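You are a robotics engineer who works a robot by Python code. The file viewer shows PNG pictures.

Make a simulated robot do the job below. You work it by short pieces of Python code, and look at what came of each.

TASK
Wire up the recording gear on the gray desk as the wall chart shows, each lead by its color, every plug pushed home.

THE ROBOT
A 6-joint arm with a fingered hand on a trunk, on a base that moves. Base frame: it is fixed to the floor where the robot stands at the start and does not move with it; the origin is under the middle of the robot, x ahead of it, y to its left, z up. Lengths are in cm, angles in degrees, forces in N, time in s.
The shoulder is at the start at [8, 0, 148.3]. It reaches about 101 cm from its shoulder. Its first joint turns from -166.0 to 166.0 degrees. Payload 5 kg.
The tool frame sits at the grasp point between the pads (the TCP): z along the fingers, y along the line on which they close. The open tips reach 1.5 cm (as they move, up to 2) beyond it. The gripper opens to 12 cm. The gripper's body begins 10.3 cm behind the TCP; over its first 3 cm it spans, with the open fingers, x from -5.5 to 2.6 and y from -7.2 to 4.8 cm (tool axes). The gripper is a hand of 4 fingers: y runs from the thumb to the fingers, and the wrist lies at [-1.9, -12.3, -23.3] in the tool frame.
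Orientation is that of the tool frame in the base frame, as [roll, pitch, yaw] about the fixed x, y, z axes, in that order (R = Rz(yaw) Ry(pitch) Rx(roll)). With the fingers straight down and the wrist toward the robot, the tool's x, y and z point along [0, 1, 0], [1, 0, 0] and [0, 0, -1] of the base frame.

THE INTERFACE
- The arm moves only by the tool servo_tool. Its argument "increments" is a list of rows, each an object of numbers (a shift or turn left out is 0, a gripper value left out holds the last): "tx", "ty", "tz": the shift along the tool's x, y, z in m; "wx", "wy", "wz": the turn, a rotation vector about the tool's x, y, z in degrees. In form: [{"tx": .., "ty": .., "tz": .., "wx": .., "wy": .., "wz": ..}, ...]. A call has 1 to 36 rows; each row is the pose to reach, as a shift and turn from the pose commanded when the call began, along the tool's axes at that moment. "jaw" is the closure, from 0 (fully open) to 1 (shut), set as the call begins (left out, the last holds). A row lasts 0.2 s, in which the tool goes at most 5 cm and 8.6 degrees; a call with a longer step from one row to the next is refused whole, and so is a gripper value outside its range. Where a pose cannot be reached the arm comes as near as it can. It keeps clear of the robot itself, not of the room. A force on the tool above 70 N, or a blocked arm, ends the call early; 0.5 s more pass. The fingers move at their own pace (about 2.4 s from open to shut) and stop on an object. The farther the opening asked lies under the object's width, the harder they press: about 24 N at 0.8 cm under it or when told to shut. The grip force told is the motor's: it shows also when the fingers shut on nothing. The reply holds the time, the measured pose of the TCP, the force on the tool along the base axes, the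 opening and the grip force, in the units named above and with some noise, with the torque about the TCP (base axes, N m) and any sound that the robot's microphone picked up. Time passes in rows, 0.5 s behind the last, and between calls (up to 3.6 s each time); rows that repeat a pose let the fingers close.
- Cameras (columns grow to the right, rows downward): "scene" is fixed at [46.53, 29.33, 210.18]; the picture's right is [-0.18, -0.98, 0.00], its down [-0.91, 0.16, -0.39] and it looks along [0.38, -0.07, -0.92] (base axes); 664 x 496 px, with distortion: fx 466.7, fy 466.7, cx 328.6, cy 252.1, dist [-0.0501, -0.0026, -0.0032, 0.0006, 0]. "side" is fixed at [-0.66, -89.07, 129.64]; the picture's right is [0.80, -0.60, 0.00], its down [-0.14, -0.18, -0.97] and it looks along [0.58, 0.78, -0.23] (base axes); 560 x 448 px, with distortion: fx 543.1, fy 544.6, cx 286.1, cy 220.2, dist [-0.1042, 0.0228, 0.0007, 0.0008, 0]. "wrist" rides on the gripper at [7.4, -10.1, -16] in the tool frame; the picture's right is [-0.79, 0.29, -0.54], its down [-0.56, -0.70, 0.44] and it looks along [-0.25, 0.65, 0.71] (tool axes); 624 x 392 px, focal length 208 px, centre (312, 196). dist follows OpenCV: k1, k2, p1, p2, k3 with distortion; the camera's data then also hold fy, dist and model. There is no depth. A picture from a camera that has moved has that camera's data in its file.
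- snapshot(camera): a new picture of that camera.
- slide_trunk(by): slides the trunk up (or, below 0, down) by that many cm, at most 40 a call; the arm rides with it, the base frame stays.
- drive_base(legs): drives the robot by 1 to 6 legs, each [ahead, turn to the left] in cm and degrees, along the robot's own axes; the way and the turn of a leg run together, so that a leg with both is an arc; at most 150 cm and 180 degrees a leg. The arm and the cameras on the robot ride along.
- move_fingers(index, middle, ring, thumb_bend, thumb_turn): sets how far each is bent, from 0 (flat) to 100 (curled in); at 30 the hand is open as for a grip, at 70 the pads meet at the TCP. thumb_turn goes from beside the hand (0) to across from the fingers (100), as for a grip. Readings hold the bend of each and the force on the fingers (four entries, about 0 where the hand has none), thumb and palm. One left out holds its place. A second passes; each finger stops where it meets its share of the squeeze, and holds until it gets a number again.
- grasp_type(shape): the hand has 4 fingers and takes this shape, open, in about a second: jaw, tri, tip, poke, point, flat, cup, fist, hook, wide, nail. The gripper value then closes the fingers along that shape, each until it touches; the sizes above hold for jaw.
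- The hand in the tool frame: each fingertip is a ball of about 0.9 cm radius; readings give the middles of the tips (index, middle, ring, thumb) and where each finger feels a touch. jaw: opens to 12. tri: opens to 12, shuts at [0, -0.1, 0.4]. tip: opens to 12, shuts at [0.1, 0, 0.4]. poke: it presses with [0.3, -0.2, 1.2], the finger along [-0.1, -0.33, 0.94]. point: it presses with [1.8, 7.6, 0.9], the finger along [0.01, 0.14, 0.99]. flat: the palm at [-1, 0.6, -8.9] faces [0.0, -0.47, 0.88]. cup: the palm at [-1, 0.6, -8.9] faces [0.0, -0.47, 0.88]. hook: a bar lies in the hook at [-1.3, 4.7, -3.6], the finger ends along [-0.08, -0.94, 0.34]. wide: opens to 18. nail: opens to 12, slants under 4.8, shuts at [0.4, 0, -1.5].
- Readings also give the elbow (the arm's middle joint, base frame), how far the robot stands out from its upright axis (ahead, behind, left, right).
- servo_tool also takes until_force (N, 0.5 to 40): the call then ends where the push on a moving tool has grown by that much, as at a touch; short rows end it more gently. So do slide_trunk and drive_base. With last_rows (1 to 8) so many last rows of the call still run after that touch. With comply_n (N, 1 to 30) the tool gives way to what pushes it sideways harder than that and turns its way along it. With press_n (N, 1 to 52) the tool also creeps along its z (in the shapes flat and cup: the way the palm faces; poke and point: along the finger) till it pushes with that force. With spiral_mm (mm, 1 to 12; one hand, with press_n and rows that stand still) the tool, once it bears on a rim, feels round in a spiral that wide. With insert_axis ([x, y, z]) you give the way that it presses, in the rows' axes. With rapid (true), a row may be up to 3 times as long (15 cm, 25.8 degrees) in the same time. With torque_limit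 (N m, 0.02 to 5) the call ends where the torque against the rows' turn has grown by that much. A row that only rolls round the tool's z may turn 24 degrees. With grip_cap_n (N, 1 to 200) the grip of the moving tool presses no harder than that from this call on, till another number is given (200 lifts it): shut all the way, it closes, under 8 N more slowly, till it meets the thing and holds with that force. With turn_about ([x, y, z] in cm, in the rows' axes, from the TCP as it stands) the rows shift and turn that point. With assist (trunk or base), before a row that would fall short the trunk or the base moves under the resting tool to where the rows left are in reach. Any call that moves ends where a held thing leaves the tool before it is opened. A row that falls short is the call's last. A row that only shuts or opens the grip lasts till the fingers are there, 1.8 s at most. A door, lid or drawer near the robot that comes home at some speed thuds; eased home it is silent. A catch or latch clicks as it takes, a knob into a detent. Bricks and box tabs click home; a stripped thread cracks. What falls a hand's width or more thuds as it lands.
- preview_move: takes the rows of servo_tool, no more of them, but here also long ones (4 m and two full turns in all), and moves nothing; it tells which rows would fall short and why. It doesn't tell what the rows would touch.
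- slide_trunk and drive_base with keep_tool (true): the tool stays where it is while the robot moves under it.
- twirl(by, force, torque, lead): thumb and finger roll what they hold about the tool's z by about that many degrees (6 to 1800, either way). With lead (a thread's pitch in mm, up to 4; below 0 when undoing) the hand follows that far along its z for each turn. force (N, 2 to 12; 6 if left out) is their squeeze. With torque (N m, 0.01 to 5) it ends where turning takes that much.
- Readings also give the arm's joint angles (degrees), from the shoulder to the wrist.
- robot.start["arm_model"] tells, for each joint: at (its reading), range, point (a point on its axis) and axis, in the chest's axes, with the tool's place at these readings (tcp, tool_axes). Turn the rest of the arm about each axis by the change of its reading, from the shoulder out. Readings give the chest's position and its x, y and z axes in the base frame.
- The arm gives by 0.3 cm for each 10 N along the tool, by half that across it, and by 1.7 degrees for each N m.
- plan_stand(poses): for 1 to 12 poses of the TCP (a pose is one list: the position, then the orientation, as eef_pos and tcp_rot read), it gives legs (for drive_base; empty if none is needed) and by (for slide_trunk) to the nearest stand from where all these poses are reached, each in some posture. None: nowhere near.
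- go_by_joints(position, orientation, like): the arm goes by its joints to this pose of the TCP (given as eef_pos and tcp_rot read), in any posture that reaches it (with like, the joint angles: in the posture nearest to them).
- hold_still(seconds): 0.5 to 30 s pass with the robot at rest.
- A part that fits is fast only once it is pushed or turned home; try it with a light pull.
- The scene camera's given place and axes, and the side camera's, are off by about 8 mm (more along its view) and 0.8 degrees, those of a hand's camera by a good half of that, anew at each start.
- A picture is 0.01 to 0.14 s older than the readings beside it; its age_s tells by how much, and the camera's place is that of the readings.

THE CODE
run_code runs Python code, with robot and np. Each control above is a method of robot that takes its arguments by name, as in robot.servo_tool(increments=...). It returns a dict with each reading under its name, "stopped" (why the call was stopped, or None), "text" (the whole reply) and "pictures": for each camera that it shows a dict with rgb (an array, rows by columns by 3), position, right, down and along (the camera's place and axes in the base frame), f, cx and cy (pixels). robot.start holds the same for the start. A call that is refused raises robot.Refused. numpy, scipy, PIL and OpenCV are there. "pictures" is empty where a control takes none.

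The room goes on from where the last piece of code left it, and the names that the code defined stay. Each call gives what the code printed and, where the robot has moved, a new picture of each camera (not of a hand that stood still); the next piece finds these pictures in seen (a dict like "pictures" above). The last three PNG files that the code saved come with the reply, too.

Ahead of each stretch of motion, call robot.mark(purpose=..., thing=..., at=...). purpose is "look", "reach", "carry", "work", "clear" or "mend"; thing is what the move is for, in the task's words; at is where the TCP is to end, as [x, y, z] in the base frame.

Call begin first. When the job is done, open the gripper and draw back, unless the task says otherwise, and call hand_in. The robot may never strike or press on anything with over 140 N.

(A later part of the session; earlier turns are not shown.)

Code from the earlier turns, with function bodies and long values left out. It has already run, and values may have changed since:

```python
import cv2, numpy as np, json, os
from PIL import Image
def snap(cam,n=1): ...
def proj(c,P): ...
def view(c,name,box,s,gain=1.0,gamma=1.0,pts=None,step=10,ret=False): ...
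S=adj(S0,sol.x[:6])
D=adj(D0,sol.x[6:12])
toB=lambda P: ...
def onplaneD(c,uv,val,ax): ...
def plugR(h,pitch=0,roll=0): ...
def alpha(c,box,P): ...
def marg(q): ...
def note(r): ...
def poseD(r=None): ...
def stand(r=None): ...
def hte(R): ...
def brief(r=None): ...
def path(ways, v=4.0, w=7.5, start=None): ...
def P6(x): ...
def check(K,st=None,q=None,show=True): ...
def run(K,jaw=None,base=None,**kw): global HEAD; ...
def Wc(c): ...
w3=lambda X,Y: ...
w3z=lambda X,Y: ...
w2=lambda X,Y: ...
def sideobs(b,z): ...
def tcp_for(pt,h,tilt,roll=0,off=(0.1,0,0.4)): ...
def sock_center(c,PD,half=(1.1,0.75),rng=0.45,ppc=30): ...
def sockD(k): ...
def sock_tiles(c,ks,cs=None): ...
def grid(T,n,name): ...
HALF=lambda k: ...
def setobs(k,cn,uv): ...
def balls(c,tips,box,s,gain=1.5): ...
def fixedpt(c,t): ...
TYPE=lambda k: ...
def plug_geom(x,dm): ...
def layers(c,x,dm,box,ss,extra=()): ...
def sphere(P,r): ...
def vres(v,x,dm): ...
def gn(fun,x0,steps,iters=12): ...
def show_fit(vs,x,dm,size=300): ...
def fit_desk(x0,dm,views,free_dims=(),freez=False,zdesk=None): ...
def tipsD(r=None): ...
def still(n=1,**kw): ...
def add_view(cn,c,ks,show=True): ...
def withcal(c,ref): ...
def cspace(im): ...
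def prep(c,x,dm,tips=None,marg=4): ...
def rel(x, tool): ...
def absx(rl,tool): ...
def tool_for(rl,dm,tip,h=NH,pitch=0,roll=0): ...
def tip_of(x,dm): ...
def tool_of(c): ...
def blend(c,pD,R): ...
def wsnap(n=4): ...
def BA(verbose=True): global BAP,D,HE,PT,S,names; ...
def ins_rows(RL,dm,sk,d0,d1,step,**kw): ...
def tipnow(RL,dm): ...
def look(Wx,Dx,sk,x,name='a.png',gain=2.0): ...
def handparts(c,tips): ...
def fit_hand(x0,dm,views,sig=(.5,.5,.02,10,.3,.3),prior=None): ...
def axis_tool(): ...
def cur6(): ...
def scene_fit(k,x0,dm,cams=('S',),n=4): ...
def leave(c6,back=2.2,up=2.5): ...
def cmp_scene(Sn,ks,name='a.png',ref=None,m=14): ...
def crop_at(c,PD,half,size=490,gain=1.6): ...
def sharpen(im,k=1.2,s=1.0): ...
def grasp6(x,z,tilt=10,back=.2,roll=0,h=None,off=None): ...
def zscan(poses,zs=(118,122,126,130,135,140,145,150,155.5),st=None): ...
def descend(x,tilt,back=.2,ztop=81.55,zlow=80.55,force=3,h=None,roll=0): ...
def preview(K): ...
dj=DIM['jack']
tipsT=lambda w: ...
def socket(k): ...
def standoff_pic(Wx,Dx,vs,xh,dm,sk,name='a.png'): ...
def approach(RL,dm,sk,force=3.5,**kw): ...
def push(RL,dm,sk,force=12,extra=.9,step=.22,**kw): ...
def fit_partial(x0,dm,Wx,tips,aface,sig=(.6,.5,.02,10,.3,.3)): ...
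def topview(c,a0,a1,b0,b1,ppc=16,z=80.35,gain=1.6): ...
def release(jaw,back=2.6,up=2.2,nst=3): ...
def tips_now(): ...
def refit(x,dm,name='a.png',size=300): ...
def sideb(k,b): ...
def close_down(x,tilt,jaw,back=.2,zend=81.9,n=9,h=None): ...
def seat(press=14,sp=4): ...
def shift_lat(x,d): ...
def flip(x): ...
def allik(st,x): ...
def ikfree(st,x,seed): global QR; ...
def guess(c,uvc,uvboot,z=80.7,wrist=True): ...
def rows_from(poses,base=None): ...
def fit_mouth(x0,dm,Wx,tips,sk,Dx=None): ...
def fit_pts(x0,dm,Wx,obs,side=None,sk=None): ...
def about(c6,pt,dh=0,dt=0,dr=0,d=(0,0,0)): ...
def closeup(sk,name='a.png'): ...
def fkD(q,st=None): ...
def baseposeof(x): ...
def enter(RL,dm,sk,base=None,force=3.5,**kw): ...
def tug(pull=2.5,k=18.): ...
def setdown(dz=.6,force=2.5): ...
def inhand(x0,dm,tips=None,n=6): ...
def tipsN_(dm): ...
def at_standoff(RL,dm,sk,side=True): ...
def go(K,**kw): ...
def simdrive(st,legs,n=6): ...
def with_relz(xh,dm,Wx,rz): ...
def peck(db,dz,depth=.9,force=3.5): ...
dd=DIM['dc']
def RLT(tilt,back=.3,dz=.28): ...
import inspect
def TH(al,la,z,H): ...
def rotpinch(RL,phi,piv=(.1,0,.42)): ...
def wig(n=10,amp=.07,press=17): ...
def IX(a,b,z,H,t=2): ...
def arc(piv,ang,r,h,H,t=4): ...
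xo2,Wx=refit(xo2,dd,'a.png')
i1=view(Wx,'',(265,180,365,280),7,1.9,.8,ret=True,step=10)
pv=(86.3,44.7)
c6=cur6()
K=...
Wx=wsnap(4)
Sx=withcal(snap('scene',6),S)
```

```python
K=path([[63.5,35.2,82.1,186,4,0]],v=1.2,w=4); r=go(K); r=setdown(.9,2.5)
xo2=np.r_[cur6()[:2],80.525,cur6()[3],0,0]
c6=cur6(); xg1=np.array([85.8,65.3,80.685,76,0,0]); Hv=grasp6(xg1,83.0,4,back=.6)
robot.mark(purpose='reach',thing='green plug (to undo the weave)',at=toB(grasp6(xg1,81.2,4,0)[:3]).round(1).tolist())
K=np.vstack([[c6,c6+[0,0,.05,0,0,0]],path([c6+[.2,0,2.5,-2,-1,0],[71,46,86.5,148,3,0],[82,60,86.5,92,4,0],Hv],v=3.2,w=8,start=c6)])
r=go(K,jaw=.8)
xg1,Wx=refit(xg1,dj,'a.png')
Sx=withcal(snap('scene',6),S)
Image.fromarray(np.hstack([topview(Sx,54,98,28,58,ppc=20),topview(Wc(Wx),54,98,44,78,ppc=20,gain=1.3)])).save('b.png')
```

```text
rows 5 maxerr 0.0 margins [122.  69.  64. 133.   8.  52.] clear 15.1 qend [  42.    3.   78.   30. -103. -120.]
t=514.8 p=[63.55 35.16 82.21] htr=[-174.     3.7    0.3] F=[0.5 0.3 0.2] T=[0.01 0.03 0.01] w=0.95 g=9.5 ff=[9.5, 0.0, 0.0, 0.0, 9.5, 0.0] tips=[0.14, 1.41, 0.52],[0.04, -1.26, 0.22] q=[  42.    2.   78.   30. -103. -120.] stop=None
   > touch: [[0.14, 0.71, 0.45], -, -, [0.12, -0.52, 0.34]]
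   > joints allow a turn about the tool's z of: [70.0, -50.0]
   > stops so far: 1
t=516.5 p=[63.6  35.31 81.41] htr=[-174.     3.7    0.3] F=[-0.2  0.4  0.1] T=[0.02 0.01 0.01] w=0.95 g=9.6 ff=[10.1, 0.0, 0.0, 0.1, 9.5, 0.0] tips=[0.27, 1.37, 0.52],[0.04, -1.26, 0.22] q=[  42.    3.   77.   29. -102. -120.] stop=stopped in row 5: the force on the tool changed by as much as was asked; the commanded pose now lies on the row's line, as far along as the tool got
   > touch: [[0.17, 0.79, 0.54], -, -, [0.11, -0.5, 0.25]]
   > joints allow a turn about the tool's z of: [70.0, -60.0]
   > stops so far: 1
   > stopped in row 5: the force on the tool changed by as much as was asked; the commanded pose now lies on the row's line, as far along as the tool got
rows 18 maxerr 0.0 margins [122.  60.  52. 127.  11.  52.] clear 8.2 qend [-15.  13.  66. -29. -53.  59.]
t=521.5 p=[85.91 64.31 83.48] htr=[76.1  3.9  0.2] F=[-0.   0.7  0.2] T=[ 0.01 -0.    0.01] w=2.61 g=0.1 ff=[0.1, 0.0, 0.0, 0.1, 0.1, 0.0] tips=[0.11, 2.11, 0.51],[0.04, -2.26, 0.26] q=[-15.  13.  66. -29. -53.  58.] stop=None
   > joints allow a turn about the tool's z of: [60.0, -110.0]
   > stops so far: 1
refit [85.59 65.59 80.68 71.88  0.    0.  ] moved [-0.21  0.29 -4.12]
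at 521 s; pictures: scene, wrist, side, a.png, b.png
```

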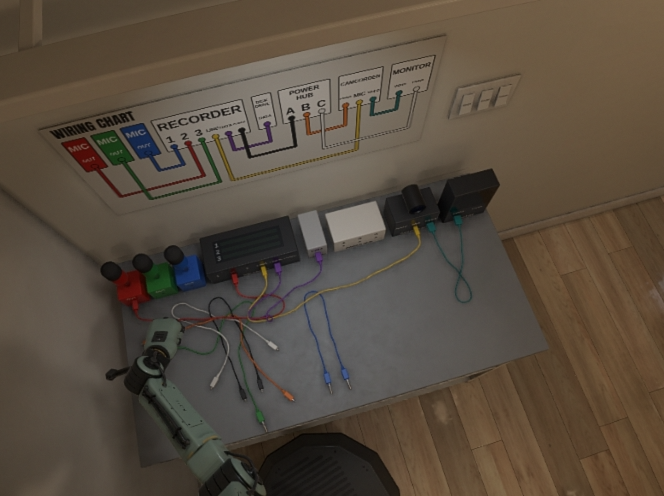

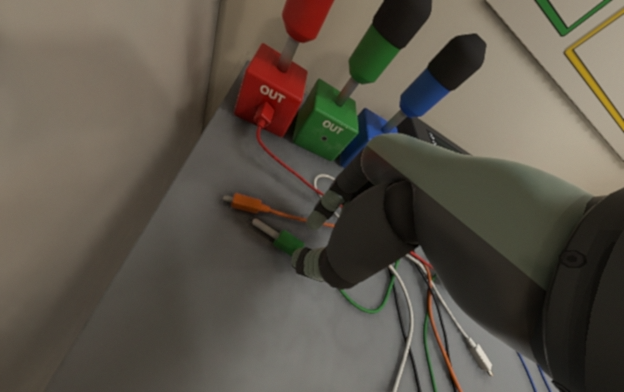

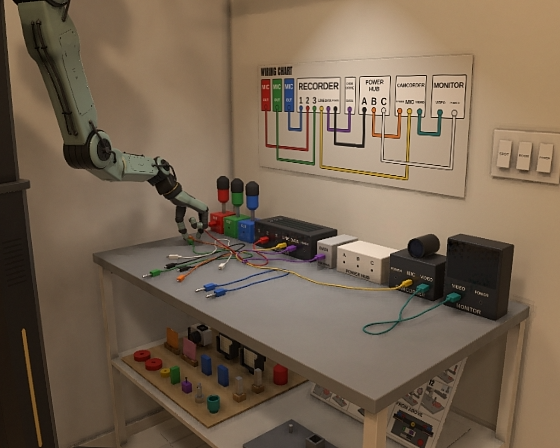

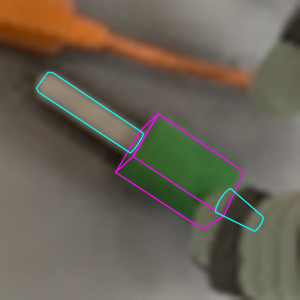

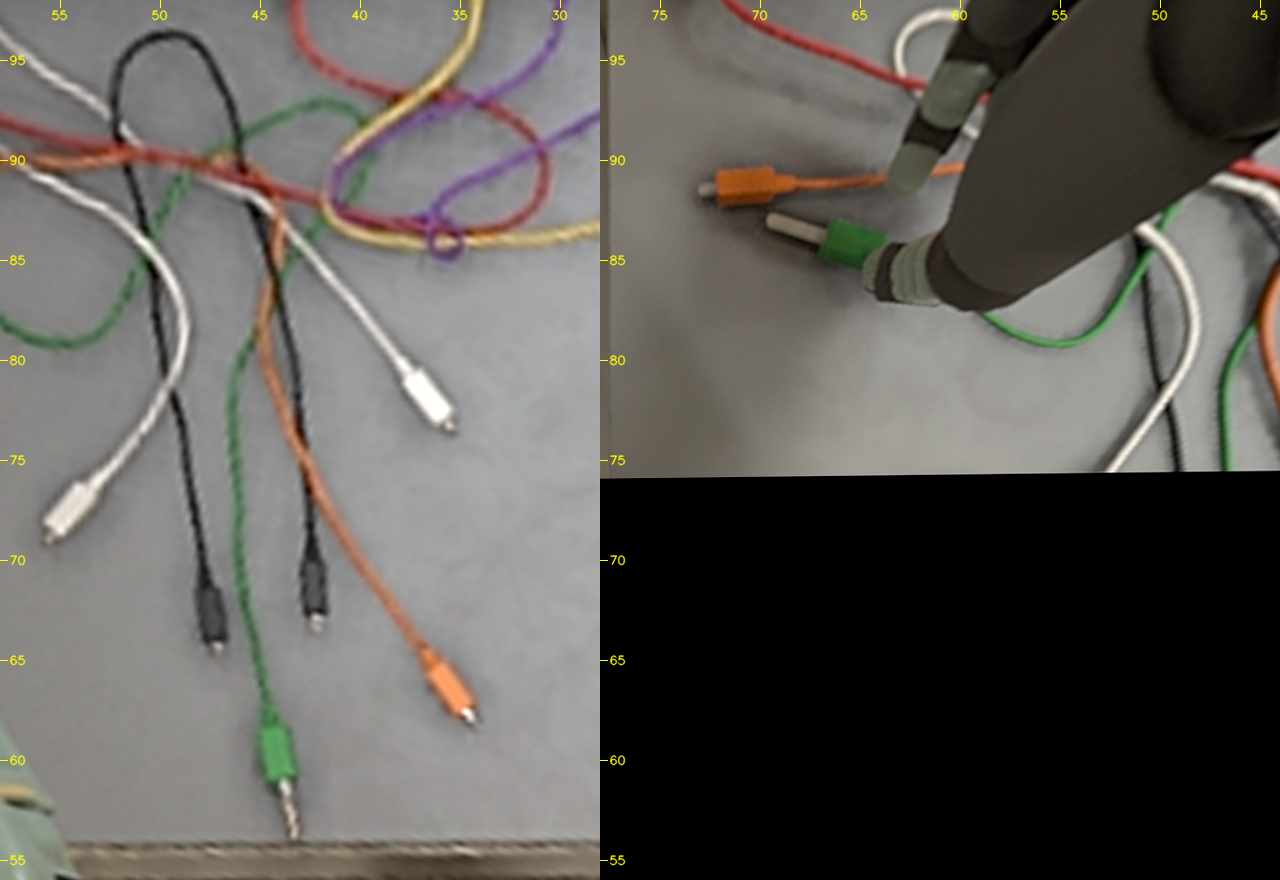

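```python
r=descend(xg1,4,back=.1,ztop=81.75,zlow=80.75)
r=still(3,jaw=1.0,press_n=3,grip_cap_n=10)
c6=cur6()
if r['gripper_width']>.8:
    robot.mark(purpose='carry',thing='green plug toward the front (undoing the weave)',at=toB([72.6,63,81.6]).round(1).tolist())
    K=path([c6+[-.3,0,1.8,2,0,0],[80,66.5,84.5,102,4,0],[73.6,63.8,83.5,128,4,0],[72.6,63,82.1,132,4,0]],v=2.2,w=7)
    r=go(K); r=setdown(.9,2.5)
    xg1=np.r_[cur6()[:2],80.685,cur6()[3],0,0]
    c6=cur6(); xw2=np.array([72.4,54.6,80.525,143,0,0]); Hv=grasp6(xw2,82.8,4,back=.8)
    robot.mark(purpose='reach',thing='white plug (to undo the weave)',at=toB(grasp6(xw2,81.2,4,0)[:3]).round(1).tolist())
    K=np.vstack([[c6,c6+[0,0,.05,0,0,0]],path([c6+[0,0,2.2,0,0,0],[73,58,84.3,138,4,0],Hv],v=1.8,w=6,start=c6)])
    r=go(K,jaw=.8)
    xw2,Wx=refit(xw2,dd,'a.png')
    Image.fromarray(topview(Wc(Wx),62,100,42,76,ppc=22,gain=1.3)).save('b.png')
```

```text
t=524.3 p=[85.52 65.53 81.47] htr=[71.6  4.4 -0.3] F=[0.5 1.  0. ] T=[-0.01  0.01  0.01] w=2.42 g=6.4 ff=[1.0, 0.0, 0.0, 0.1, 1.0, 0.0] tips=[0.17, 1.46, 0.29],[0.14, -1.72, 0.17] q=[-17.  16.  59. -34. -52.  69.] stop=stopped in row 11: the force on the tool changed by as much as was asked; the commanded pose now lies on the row's line, as far along as the tool got
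   > touch: [[0.26, 0.7, 0.35], -, -, [0.01, -0.84, 0.18]]
   > joints allow a turn about the tool's z of: [40.0, -110.0]
   > stops so far: 1
   > stopped in row 11: the force on the tool changed by as much as was asked; the commanded pose now lies on the row's line, as far along as the tool got
t=525.7 p=[85.52 65.56 81.48] htr=[71.6  4.4 -0.4] F=[-0.1 -2.2  4. ] T=[ 0.02  0.01 -0.04] w=1.58 g=9.8 ff=[7.9, 0.0, 0.0, 0.0, 7.9, 0.1] tips=[0.32, 1.4, 0.43],[-0.06, -1.51, 0.32] q=[-17.  16.  59. -34. -52.  69.] stop=None
   > mean force: [0.05, -1.13, 3.51]
   > touch: [[0.2, 0.69, 0.34], -, -, [0.12, -0.78, 0.21]]
   > joints allow a turn about the tool's z of: [40.0, -110.0]
   > stops so far: 1
rows 11 maxerr 0.0 margins [147.  63.  60. 131.  62. 105.] clear 6.8 qend [ -4.  -3.  84.  21. -49. -30.]
t=528.4 p=[72.7  62.61 81.93] htr=[131.9   4.3   0.2] F=[0.6 0.4 0.7] T=[0.   0.   0.01] w=1.57 g=9.4 ff=[7.6, 0.0, 0.0, 0.0, 7.6, 0.1] tips=[0.32, 1.4, 0.43],[0.1, -1.54, 0.3] q=[ -3.  -4.  84.  22. -50. -31.] stop=None
   > touch: [[0.24, 0.72, 0.41], -, -, [0.14, -0.83, 0.23]]
   > joints allow a turn about the tool's z of: [170.0, -110.0]
   > stops so far: 1
t=529.9 p=[72.55 62.87 81.55] htr=[131.9   4.4   0.3] F=[-0.1 -0.4  1.1] T=[-0.02  0.    0.02] w=1.57 g=10.0 ff=[7.9, 0.1, 0.1, 0.0, 8.0, 0.0] tips=[0.32, 1.4, 0.43],[0.1, -1.54, 0.3] q=[ -4.  -3.  84.  22. -49. -31.] stop=stopped in row 5: the force on the tool changed by as much as was asked; the commanded pose now lies on the row's line, as far along as the tool got
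   > touch: [[0.21, 0.73, 0.39], -, -, [0.16, -0.81, 0.28]]
   > joints allow a turn about the tool's z of: [160.0, -110.0]
   > stops so far: 1
   > stopped in row 5: the force on the tool changed by as much as was asked; the commanded pose now lies on the row's line, as far along as the tool got
rows 10 maxerr 0.0 margins [151.  62.  58. 130.  51. 113.] clear 14.6 qend [ 13.  -3.  86.  34. -64. -59.]
t=533.1 p=[73.16 54.1  83.19] htr=[143.2   4.   -0.2] F=[-0.2 -0.1  0.2] T=[ 0.04 -0.01 -0.03] w=2.67 g=0.2 ff=[0.1, 0.0, 0.0, 0.1, 0.0, 0.0] tips=[0.09, 2.11, 0.45],[-0.02, -2.21, 0.27] q=[ 13.  -3.  86.  34. -64. -59.] stop=None
   > joints allow a turn about the tool's z of: [200.0, -130.0]
   > stops so far: 1
refit [ 72.45  54.4   80.52 137.77   0.     0.  ] moved [ 0.05 -0.2  -5.23]
at 533 s; pictures: scene, wrist, side, a.png, b.png
```

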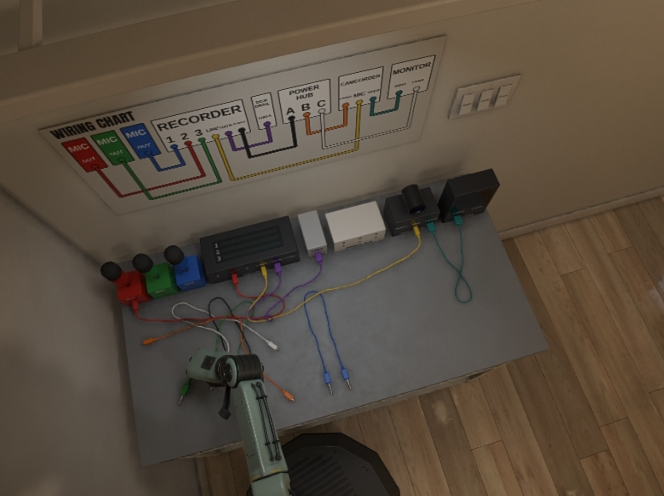

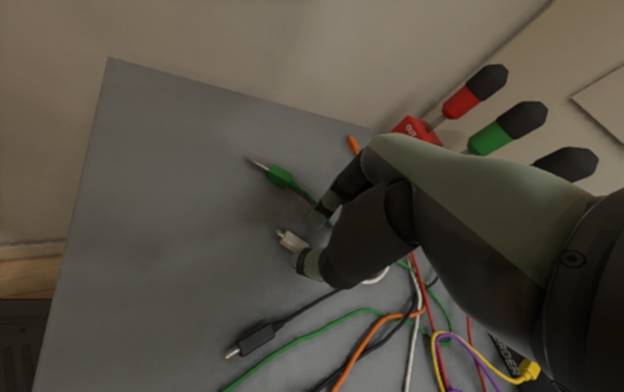

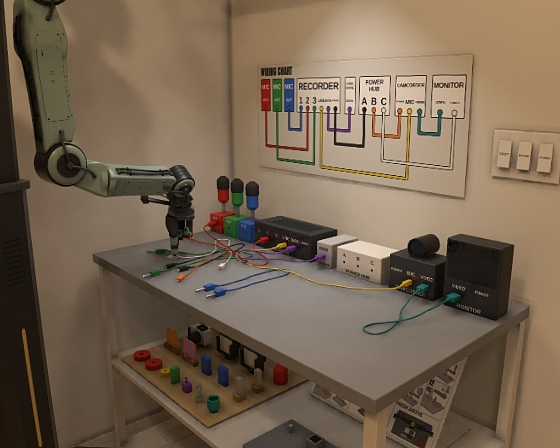

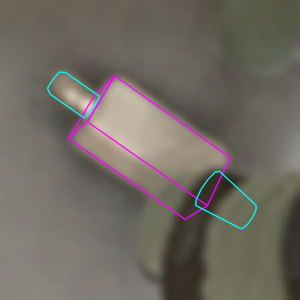

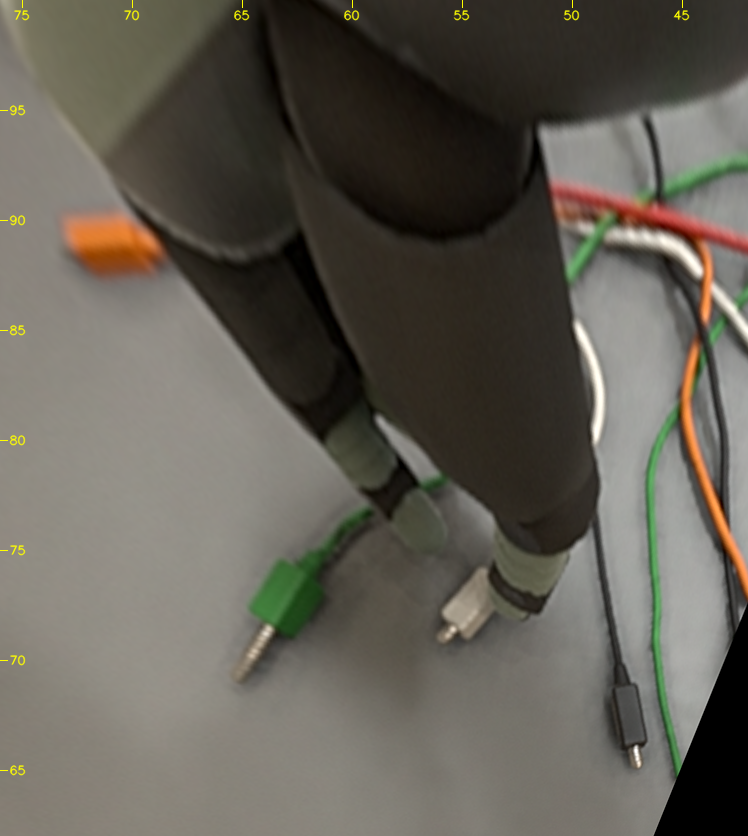

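```python
r=descend(xw2,4,back=0,ztop=81.75,zlow=80.75)
r=still(3,jaw=1.0,press_n=3,grip_cap_n=10)
c6=cur6()
if r['gripper_width']>.5:
    robot.mark(purpose='carry',thing='white plug over the green cord (undoing the weave)',at=toB([80,72,81.6]).round(1).tolist())
    K=path([c6+[.2,0,2,0,0,0],[73.8,57.5,89.5,142,4,0],[75.3,64.5,92.5,138,4,0],[79,71,88.5,122,4,0],[80,72.3,84,116,4,0]],v=2.4,w=7)
    r=go(K)
    Wx=wsnap(4); Sx=withcal(snap('scene',6),S)
    Image.fromarray(np.hstack([topview(Sx,62,100,42,78,ppc=19),topview(Wc(Wx),62,100,42,78,ppc=19,gain=1.3)])).save('b.png')
```

```text
t=535.7 p=[72.8  54.5  81.57] htr=[138.    3.8   0.2] F=[ 0.9 -0.5  1.6] T=[ 0.03 -0.04  0.  ] w=2.33 g=0.0 ff=[1.9, 0.0, 0.0, 0.1, 0.0, 0.0] tips=[0.09, 2.11, 0.45],[-0.02, -2.21, 0.27] q=[ 12.  -4.  85.  32. -58. -54.] stop=stopped in row 10: the force on the tool changed by as much as was asked; the commanded pose now lies on the row's line, as far along as the tool got
   > touch: [[0.53, 2.29, 1.67], -, -, -]
   > joints allow a turn about the tool's z of: [190.0, -140.0]
   > stops so far: 1
   > stopped in row 10: the force on the tool changed by as much as was asked; the commanded pose now lies on the row's line, as far along as the tool got
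t=537.8 p=[72.8  54.52 81.55] htr=[138.    3.8   0.2] F=[ 1.9 -0.1  3.4] T=[ 0.03 -0.04  0.01] w=0.54 g=10.0 ff=[12.8, 0.0, 0.1, 0.0, 10.0, 0.1] tips=[0.18, 1.1, 0.43],[0.09, -1.5, 0.27] q=[ 12.  -4.  85.  32. -58. -54.] stop=None
   > mean force: [0.49, 0.54, 2.73]
   > touch: [[0.34, 0.58, 0.69], -, -, [0.05, -0.7, 0.37]]
   > joints allow a turn about the tool's z of: [190.0, -140.0]
   > stops so far: 1
rows 14 maxerr 0.0 margins [148.  61.  48. 133.  45. 119.] clear 7.8 qend [-16.  10.  72.  -1. -45.   8.]
t=541.2 p=[79.91 72.14 83.97] htr=[1.157e+02 4.100e+00 1.000e-01] F=[-0.7  0.2 -0.1] T=[ 0.01  0.04 -0.04] w=0.54 g=9.7 ff=[10.0, 0.0, 0.1, 0.1, 10.0, 0.0] tips=[0.18, 1.1, 0.43],[0.09, -1.5, 0.27] q=[-16.   9.  73.  -1. -45.   9.] stop=None
   > touch: [[0.28, 0.36, 0.49], -, -, [-0.05, -0.65, 0.43]]
   > joints allow a turn about the tool's z of: [90.0, -80.0]
   > stops so far: 1
at 541 s; pictures: scene, wrist, side, b.png
```

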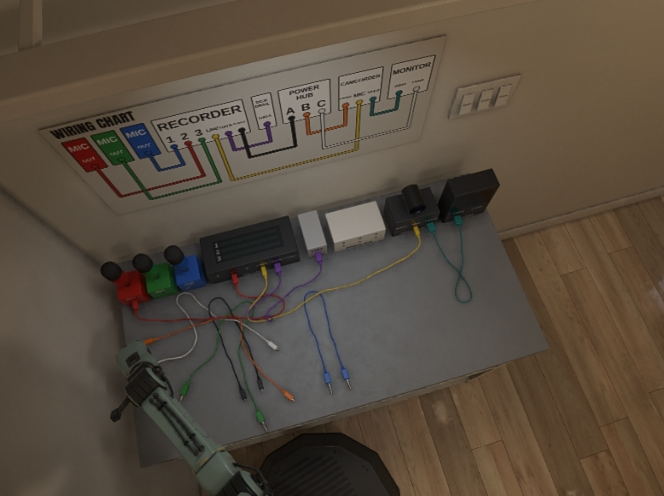

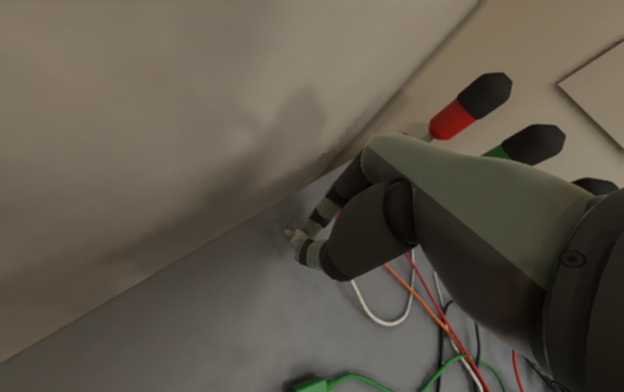

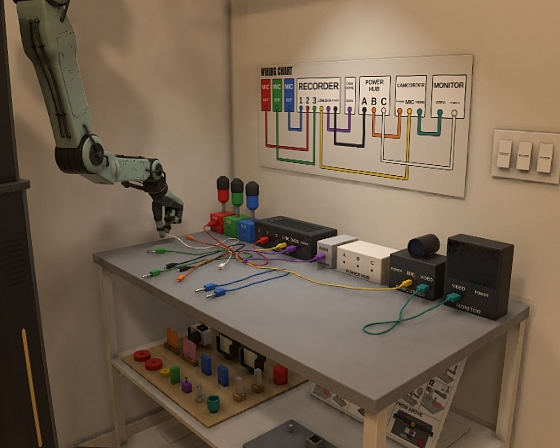

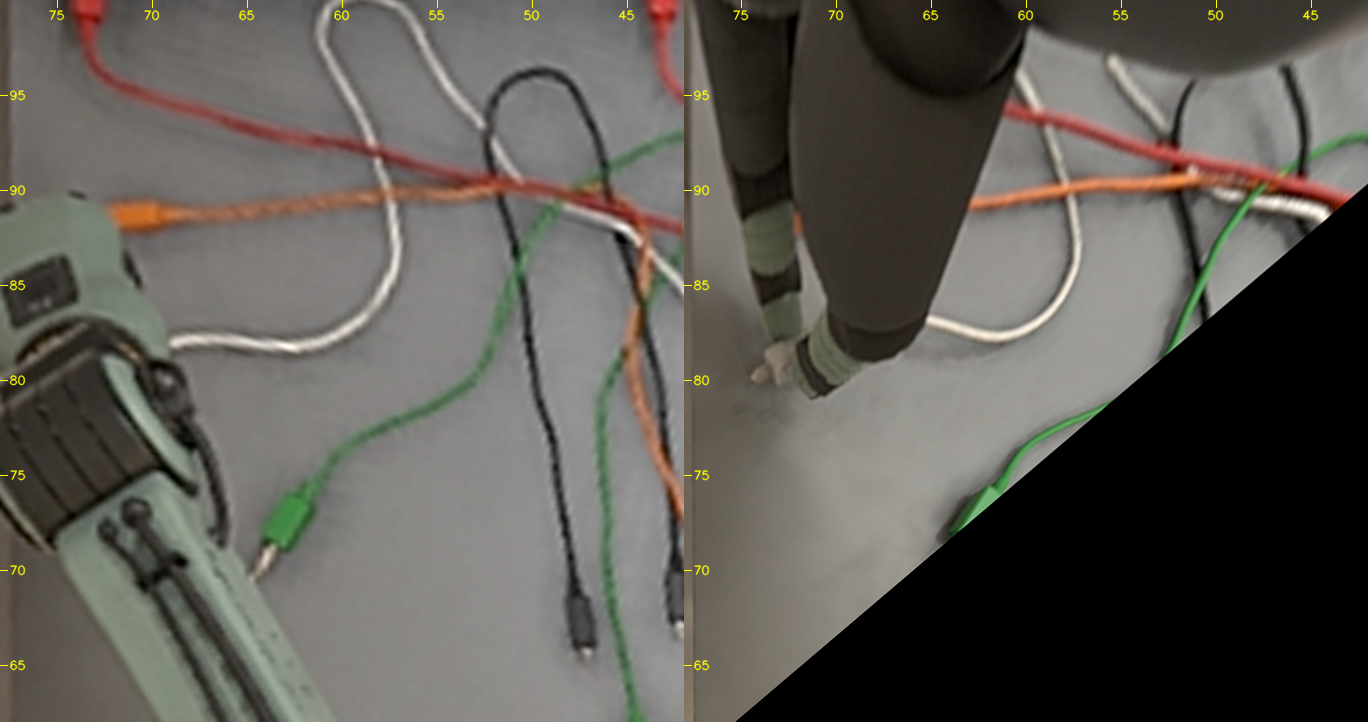

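```python
K=path([[78.6,71.6,82.1,116,4,0]],v=1.2,w=4); r=go(K); r=setdown(.9,2.5)
xw2=np.r_[cur6()[:2],80.525,cur6()[3],0,0]
c6=cur6(); xg1=np.array([72.6,62.9,80.685,148,0,0]); Hv=grasp6(xg1,83.0,20,back=1.0)
zscan([('g1',Hv),('micG',tool_for(RLT(20),dj,np.array([100.7,63.82,83.33])+[2.9,0,0],roll=15))],zs=(130,134,138,142,146,150,155.2))
robot.mark(purpose='reach',thing='green plug',at=toB(grasp6(xg1,81.2,20,.3)[:3]).round(1).tolist())
K=np.vstack([[c6,c6+[0,0,.05,0,0,0]],path([c6+[0,0,2.2,0,1,0],[76,66.5,84.6,135,13,0],Hv],v=1.8,w=6,start=c6)])
r=go(K,jaw=.78,grip_cap_n=200)
xg1,Wx=refit(xg1,dj,'a.png'); view(Wx,'b.png',(240,190,380,300),6,1.7,.85,step=20)
```

```text
rows 4 maxerr 0.0 margins [147.  74.  69. 163.  71. 163.] clear 8.0 qend [-17.   8.  71.  -1. -42.   9.]
t=542.5 p=[78.75 71.75 81.83] htr=[1.162e+02 4.000e+00 1.000e-01] F=[-0.5  0.1 -0.3] T=[-0.   -0.01  0.03] w=0.54 g=9.8 ff=[10.0, 0.1, 0.0, 0.0, 10.0, 0.0] tips=[0.18, 1.1, 0.43],[0.09, -1.5, 0.27] q=[-17.   8.  70.  -1. -42.   8.] stop=None
   > touch: [[0.24, 0.41, 0.44], -, -, [0.01, -0.7, 0.42]]
   > joints allow a turn about the tool's z of: [90.0, -80.0]
   > stops so far: 1
t=544.1 p=[78.62 71.61 81.55] htr=[1.162e+02 4.000e+00 1.000e-01] F=[-0.7 -0.1  0. ] T=[ 0.02 -0.    0.01] w=0.64 g=10.2 ff=[10.9, 0.1, 0.0, 0.0, 10.3, 0.1] tips=[0.18, 1.1, 0.43],[0.09, -1.5, 0.27] q=[-16.   8.  70.  -1. -41.   8.] stop=stopped in row 5: the force on the tool changed by as much as was asked; the commanded pose now lies on the row's line, as far along as the tool got
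   > touch: [[0.27, 0.54, 0.5], -, -, [0.09, -0.83, 0.4]]
   > joints allow a turn about the tool's z of: [90.0, -80.0]
   > stops so far: 1
   > stopped in row 5: the force on the tool changed by as much as was asked; the commanded pose now lies on the row's line, as far along as the tool got
g1 130:12/8 134:17/11 138:22/15 142:27/15 146:32/15 150:38/15 155.2:45/15
micG 130:13/3 134:19/3 138:24/3 142:31/3 146:24/3 150:-- 155.2:--
rows 11 maxerr 0.0 margins [148.  71.  67. 122.  45. 117.] clear 8.5 qend [  7.   9.  69.  42. -70. -55.]
t=548.1 p=[73.76 62.4  83.11] htr=[148.   19.8  -0.3] F=[-0.1 -0.5  0.5] T=[0.   0.   0.01] w=2.69 g=0.1 ff=[0.0, 0.0, 0.0, 0.0, 0.0, 0.1] tips=[0.07, 2.22, 0.51],[-0.07, -2.42, 0.25] q=[  7.   8.  69.  43. -70. -55.] stop=None
   > joints allow a turn about the tool's z of: [160.0, -50.0]
   > stops so far: 1
refit [ 72.55  62.79  80.68 146.23   0.     0.  ] moved [-0.05 -0.11 -1.77]
at 548 s; pictures: scene, wrist, side, a.png, b.png
```

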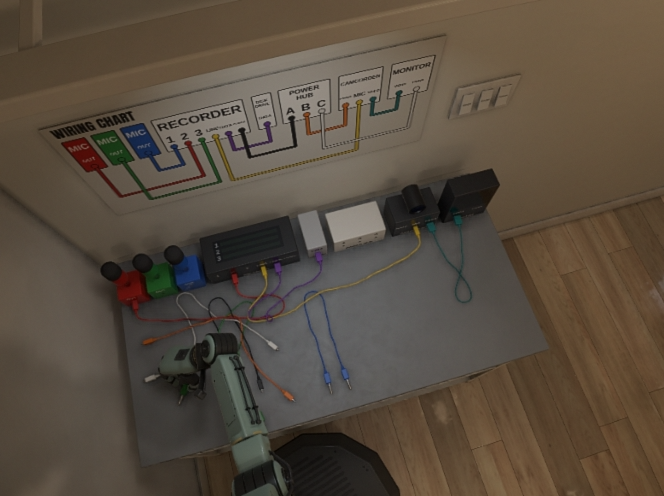

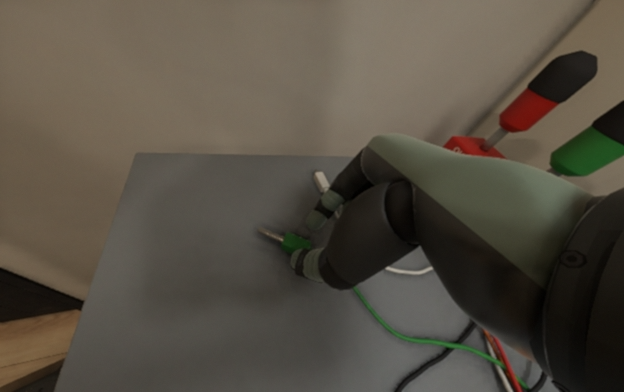

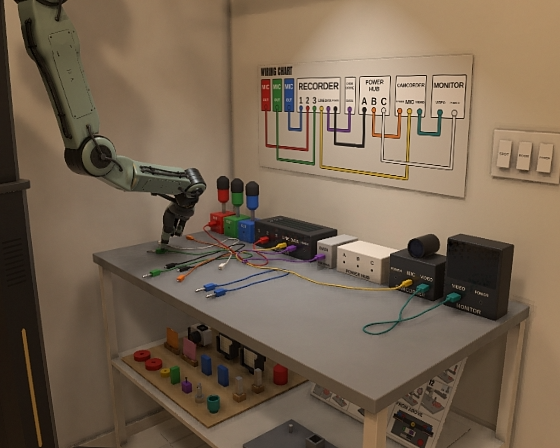

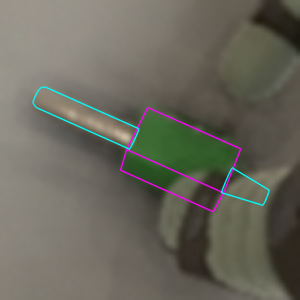

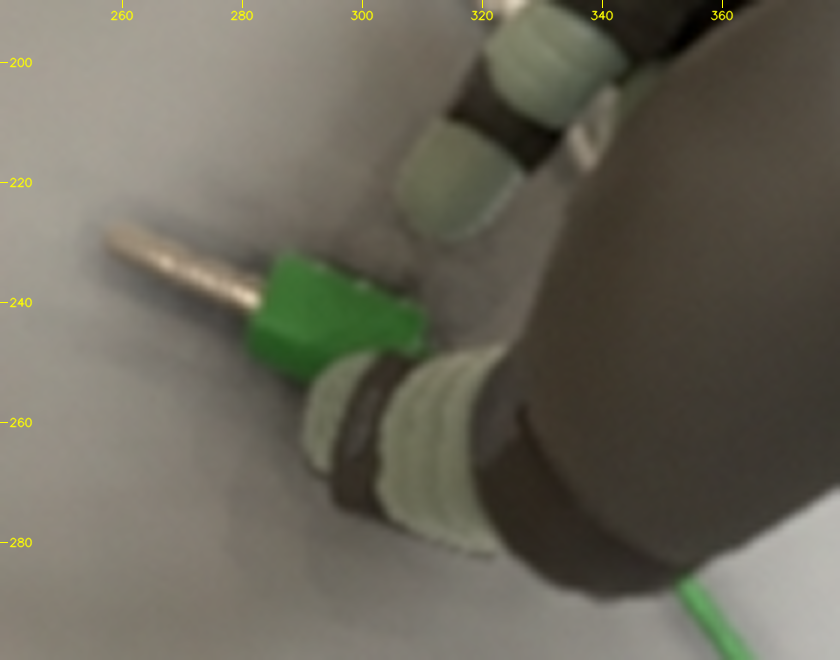

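```python
r=descend(xg1,20,back=.3,ztop=81.75,zlow=80.75)
r=still(3,jaw=1.0,press_n=3,grip_cap_n=200)
xh,Wx,vs=inhand(xg1,dj); RL=rel(xh,tool_of(Wx)); print(xh.round(2),RL[0].round(2),RLT(20)[0].round(2))
grid(show_fit(vs,xh,dj,400),1,'a.png')
skG=np.array(socket('micG')); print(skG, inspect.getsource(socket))
```

```text
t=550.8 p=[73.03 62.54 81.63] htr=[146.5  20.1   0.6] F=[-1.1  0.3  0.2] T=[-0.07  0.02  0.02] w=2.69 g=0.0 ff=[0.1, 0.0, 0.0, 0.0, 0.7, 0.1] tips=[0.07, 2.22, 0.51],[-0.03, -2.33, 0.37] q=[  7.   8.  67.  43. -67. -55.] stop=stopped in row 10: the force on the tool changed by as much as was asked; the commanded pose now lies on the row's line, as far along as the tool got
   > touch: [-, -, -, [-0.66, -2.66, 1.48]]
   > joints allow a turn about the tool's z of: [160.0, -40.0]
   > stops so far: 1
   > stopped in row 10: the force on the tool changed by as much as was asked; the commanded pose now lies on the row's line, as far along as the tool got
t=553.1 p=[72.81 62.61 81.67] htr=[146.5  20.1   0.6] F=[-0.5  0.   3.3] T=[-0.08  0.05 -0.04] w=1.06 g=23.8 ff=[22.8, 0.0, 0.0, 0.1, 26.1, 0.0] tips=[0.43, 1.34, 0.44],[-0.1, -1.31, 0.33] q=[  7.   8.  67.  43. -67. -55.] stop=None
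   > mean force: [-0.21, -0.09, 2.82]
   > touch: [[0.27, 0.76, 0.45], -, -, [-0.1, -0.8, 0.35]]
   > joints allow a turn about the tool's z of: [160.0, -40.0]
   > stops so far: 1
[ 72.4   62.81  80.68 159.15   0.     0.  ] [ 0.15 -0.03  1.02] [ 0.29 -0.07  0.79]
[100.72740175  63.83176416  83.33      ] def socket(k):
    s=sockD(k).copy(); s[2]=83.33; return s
at 553 s; pictures: scene, wrist, side, a.png
```

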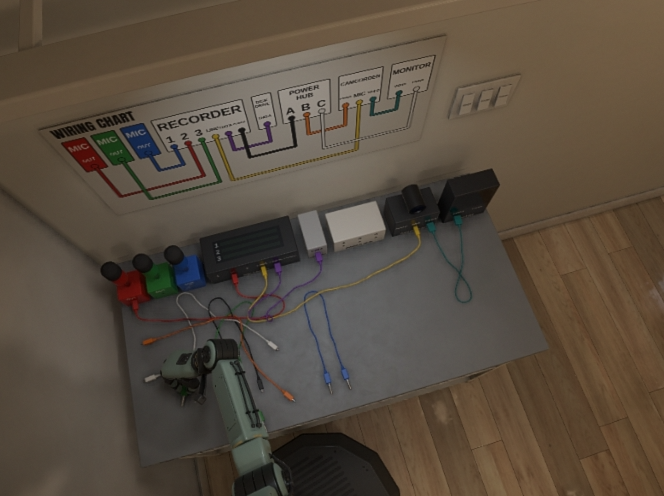

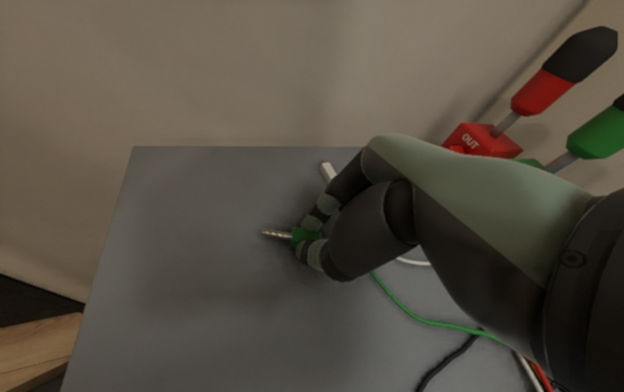

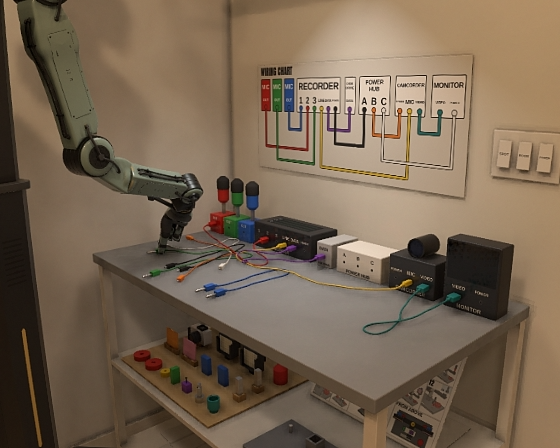

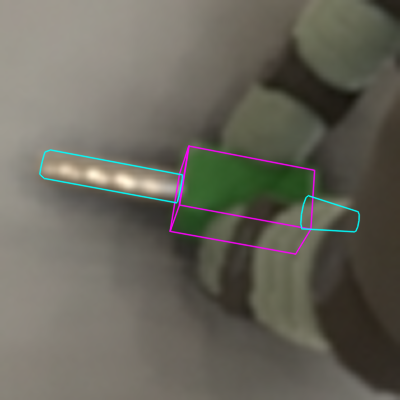

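```python
ROLL=20
SO=tool_for(RL,dj,skG-[1.3,0,0],roll=ROLL); IN=tool_for(RL,dj,skG+[3.2,0,0],roll=ROLL); print(SO.round(1))
zscan([('SO',SO),('IN',IN),('mid',[87,59,97,55,18,6])],zs=(130,134,138,142,146,150,155.2))
c6=cur6()
robot.mark(purpose='carry',thing='green plug to the green mic OUT',at=toB(SO[:3]).round(1).tolist())
K=path([c6+[.2,-.1,2.5,0,0,0],[77.5,61.5,92,118,19,1],[87,59,97,55,18,6]],v=3,w=8)
r=go(K)
r=note(robot.slide_trunk(by=139-stand()[3],keep_tool=True)); brief(r)
Wx=wsnap(6); x0=absx(RL,tool_of(Wx)); xh,vs,c=fit_hand(x0,dj,[(Wx,tipsT(dj[1]-.3))]); print(x0.round(1),xh.round(1))
grid(show_fit(vs,xh,dj,400),1,'a.png')
```

```text
[ 94.7  63.6  84.2 -13.4  15.6  20. ]
SO 130:3/4 134:9/4 138:14/4 142:21/4 146:28/4 150:22/4 155.2:--
IN 130:10/2 134:15/2 138:21/2 142:26/2 146:2/2 150:-- 155.2:--
mid 130:3/8 134:9/11 138:15/15 142:21/16 146:27/16 150:33/16 155.2:41/16
rows 14 maxerr 0.0 margins [157.  66.  46. 122.  41. 107.] clear 14.7 qend [ -7.   8.  96. -19. -74.  65.]
t=556.4 p=[87.03 58.82 96.72] htr=[54.7 18.6  5.8] F=[-0.2  0.6  0. ] T=[0.01 0.01 0.01] w=1.14 g=10.6 ff=[12.5, 0.1, 0.0, 0.0, 12.4, 0.0] tips=[0.34, 1.28, 0.52],[0.16, -1.51, 0.3] q=[ -7.   8.  96. -19. -73.  66.] stop=None
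   > touch: [[0.24, 0.71, 0.34], -, -, [0.19, -0.65, 0.33]]
   > joints allow a turn about the tool's z of: [120.0, -210.0]
   > stops so far: 1
t=559.5 p=[87.04 58.83 96.77] htr=[54.8 18.6  5.7] F=[-0.7 -0.1 -0.5] T=[ 0.03 -0.01  0.  ] w=1.11 g=10.5 ff=[9.4, 0.0, 0.1, 0.1, 9.2, 0.0] tips=[0.17, 1.34, 0.51],[0.16, -1.51, 0.3] q=[ -7.  15. 114. -18. -98.  58.] stop=None
   > touch: [[0.2, 0.69, 0.49], -, -, [0.12, -0.76, 0.39]]
   > stops so far: 1
[87.1 59.2 95.9 67.6 -0.5  5.3] [87.2 59.4 95.9 74.2 -0.5  5.3]
at 560 s; pictures: scene, wrist, side, a.png
```

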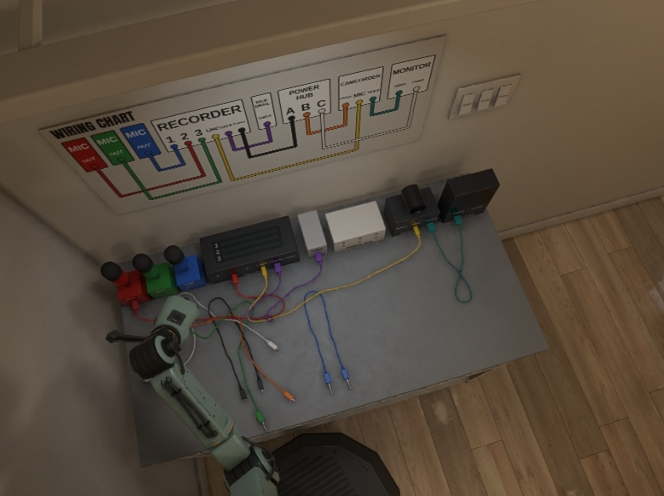

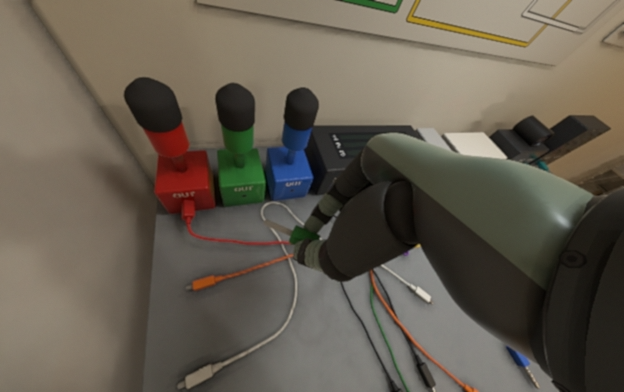

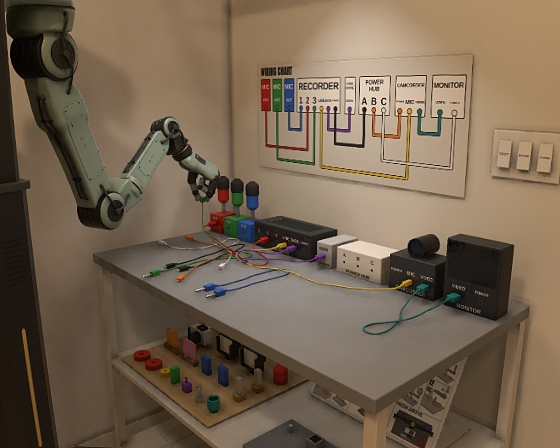

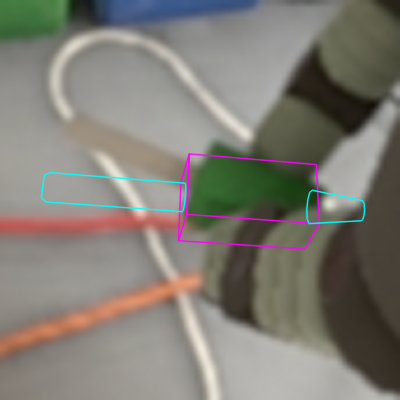

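```python
Wx=wsnap(10); T_=tool_of(Wx); Dx=withcal(snap('side',16),D)
best=[]
for dh in (-8,-4,0):
  for ph in (-20,-10,0,10):
    RLx=rotpinch(RLT(20,dz=.45),ph); x0=absx(RLx,T_); x0[3]+=dh
    x1,vs,c=fit_hand(x0,dj,[(Wx,tipsT(dj[1]-.3))],sig=(.25,.25,.03,4,4,.3)); best.append((c,dh,ph,x1,vs))
best.sort(key=lambda t:t[0])
for b in best[:6]: print(round(b[0]),b[1],b[2],b[3].round(2),rel(b[3],T_)[0].round(2))
xh=best[0][3]
u=proj(D,toB(xh[:3]))[0].astype(int)
i2=view(Dx,'',(u[0]-16,u[1]-14,u[0]+16,u[1]+14),16,2.0,.75,ret=True,step=5,pts=[proj(D,toB(xh[:3]+plugR(*xh[3:6])@[d,0,0]))[0] for d in (4.28,0,-2.5)])
i1=view(Wx,'',(258,208,328,258),9,1.8,.8,ret=True,step=5)
Image.fromarray(np.hstack([i1[:448],i2[:448],show_fit(best[0][4],xh,dj,448)[0]])).save('a.png')
```

```text
567 -8 10 [ 87.09  59.22  95.94  49.11 -10.72   5.75] [ 0.14 -0.08  0.96]
582 -4 10 [87.09 59.23 95.94 50.03 -8.72  5.75] [ 0.15 -0.09  0.96]
624 0 0 [87.09 59.27 95.99 52.88 -1.99  5.64] [ 0.2  -0.11  0.94]
626 -4 0 [87.09 59.26 95.98 52.26 -3.04  5.63] [ 0.19 -0.11  0.94]
628 -8 0 [87.08 59.26 95.98 51.51 -4.27  5.64] [ 0.18 -0.12  0.93]
642 0 10 [87.1  59.24 95.94 50.66 -7.26  5.75] [ 0.16 -0.09  0.97]
at 560 s; pictures: a.png
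```

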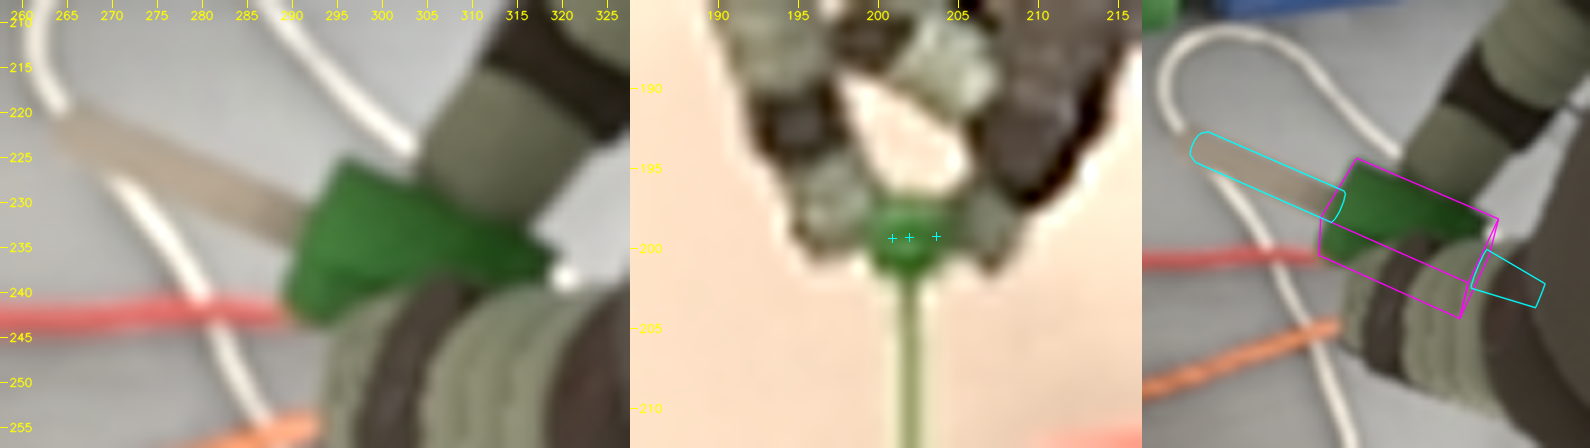

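```python
xh=best[3][3]; RL=rel(xh,T_)
SO=tool_for(RL,dj,skG-[1.5,0,0],roll=ROLL); IN=tool_for(RL,dj,skG+[3.2,0,0],roll=ROLL); print(SO.round(1)); zscan([('IN',IN)],zs=(139,))
K=path([[90.5,60.5,93.5,25,19,12],[92.7,62.8,87,5,SO[4],19],SO],v=2.4,w=6)
r=go(K)
xh,Wx=at_standoff(RL,dj,skG)
```

```text
[94.4 63.4 84.   3.2 22.3 19.9]
IN 139:28/3
rows 12 maxerr 0.0 margins [151.  82.  34. 137.  12.  49.] clear 6.9 qend [-12.  28.  73. -24. -92. 123.]
t=562.6 p=[94.43 63.48 83.95] htr=[ 3.3 22.2 19.4] F=[-0.2  0.4 -0.4] T=[ 0.01 -0.01  0.03] w=1.21 g=10.3 ff=[17.5, 0.0, 0.0, 0.1, 17.3, 0.0] tips=[0.16, 1.31, 0.4],[0.04, -1.56, 0.3] q=[-12.  28.  73. -25. -92. 123.] stop=None
   > touch: [[0.15, 0.72, 0.38], -, -, [0.11, -0.83, 0.33]]
   > joints allow a turn about the tool's z of: [60.0, -270.0]
   > stops so far: 1
plug [94.69 63.8  83.27  6.53 -0.24 19.52] tip-sk [-1.79  0.45 -0.08] rel [ 0.11 -0.13  0.91]
free pitch [94.73 63.82 83.27  6.83  2.98 19.53] tip-sk [-1.75  0.49  0.16] 926 919
at 563 s; pictures: scene, wrist, side, a.png
```

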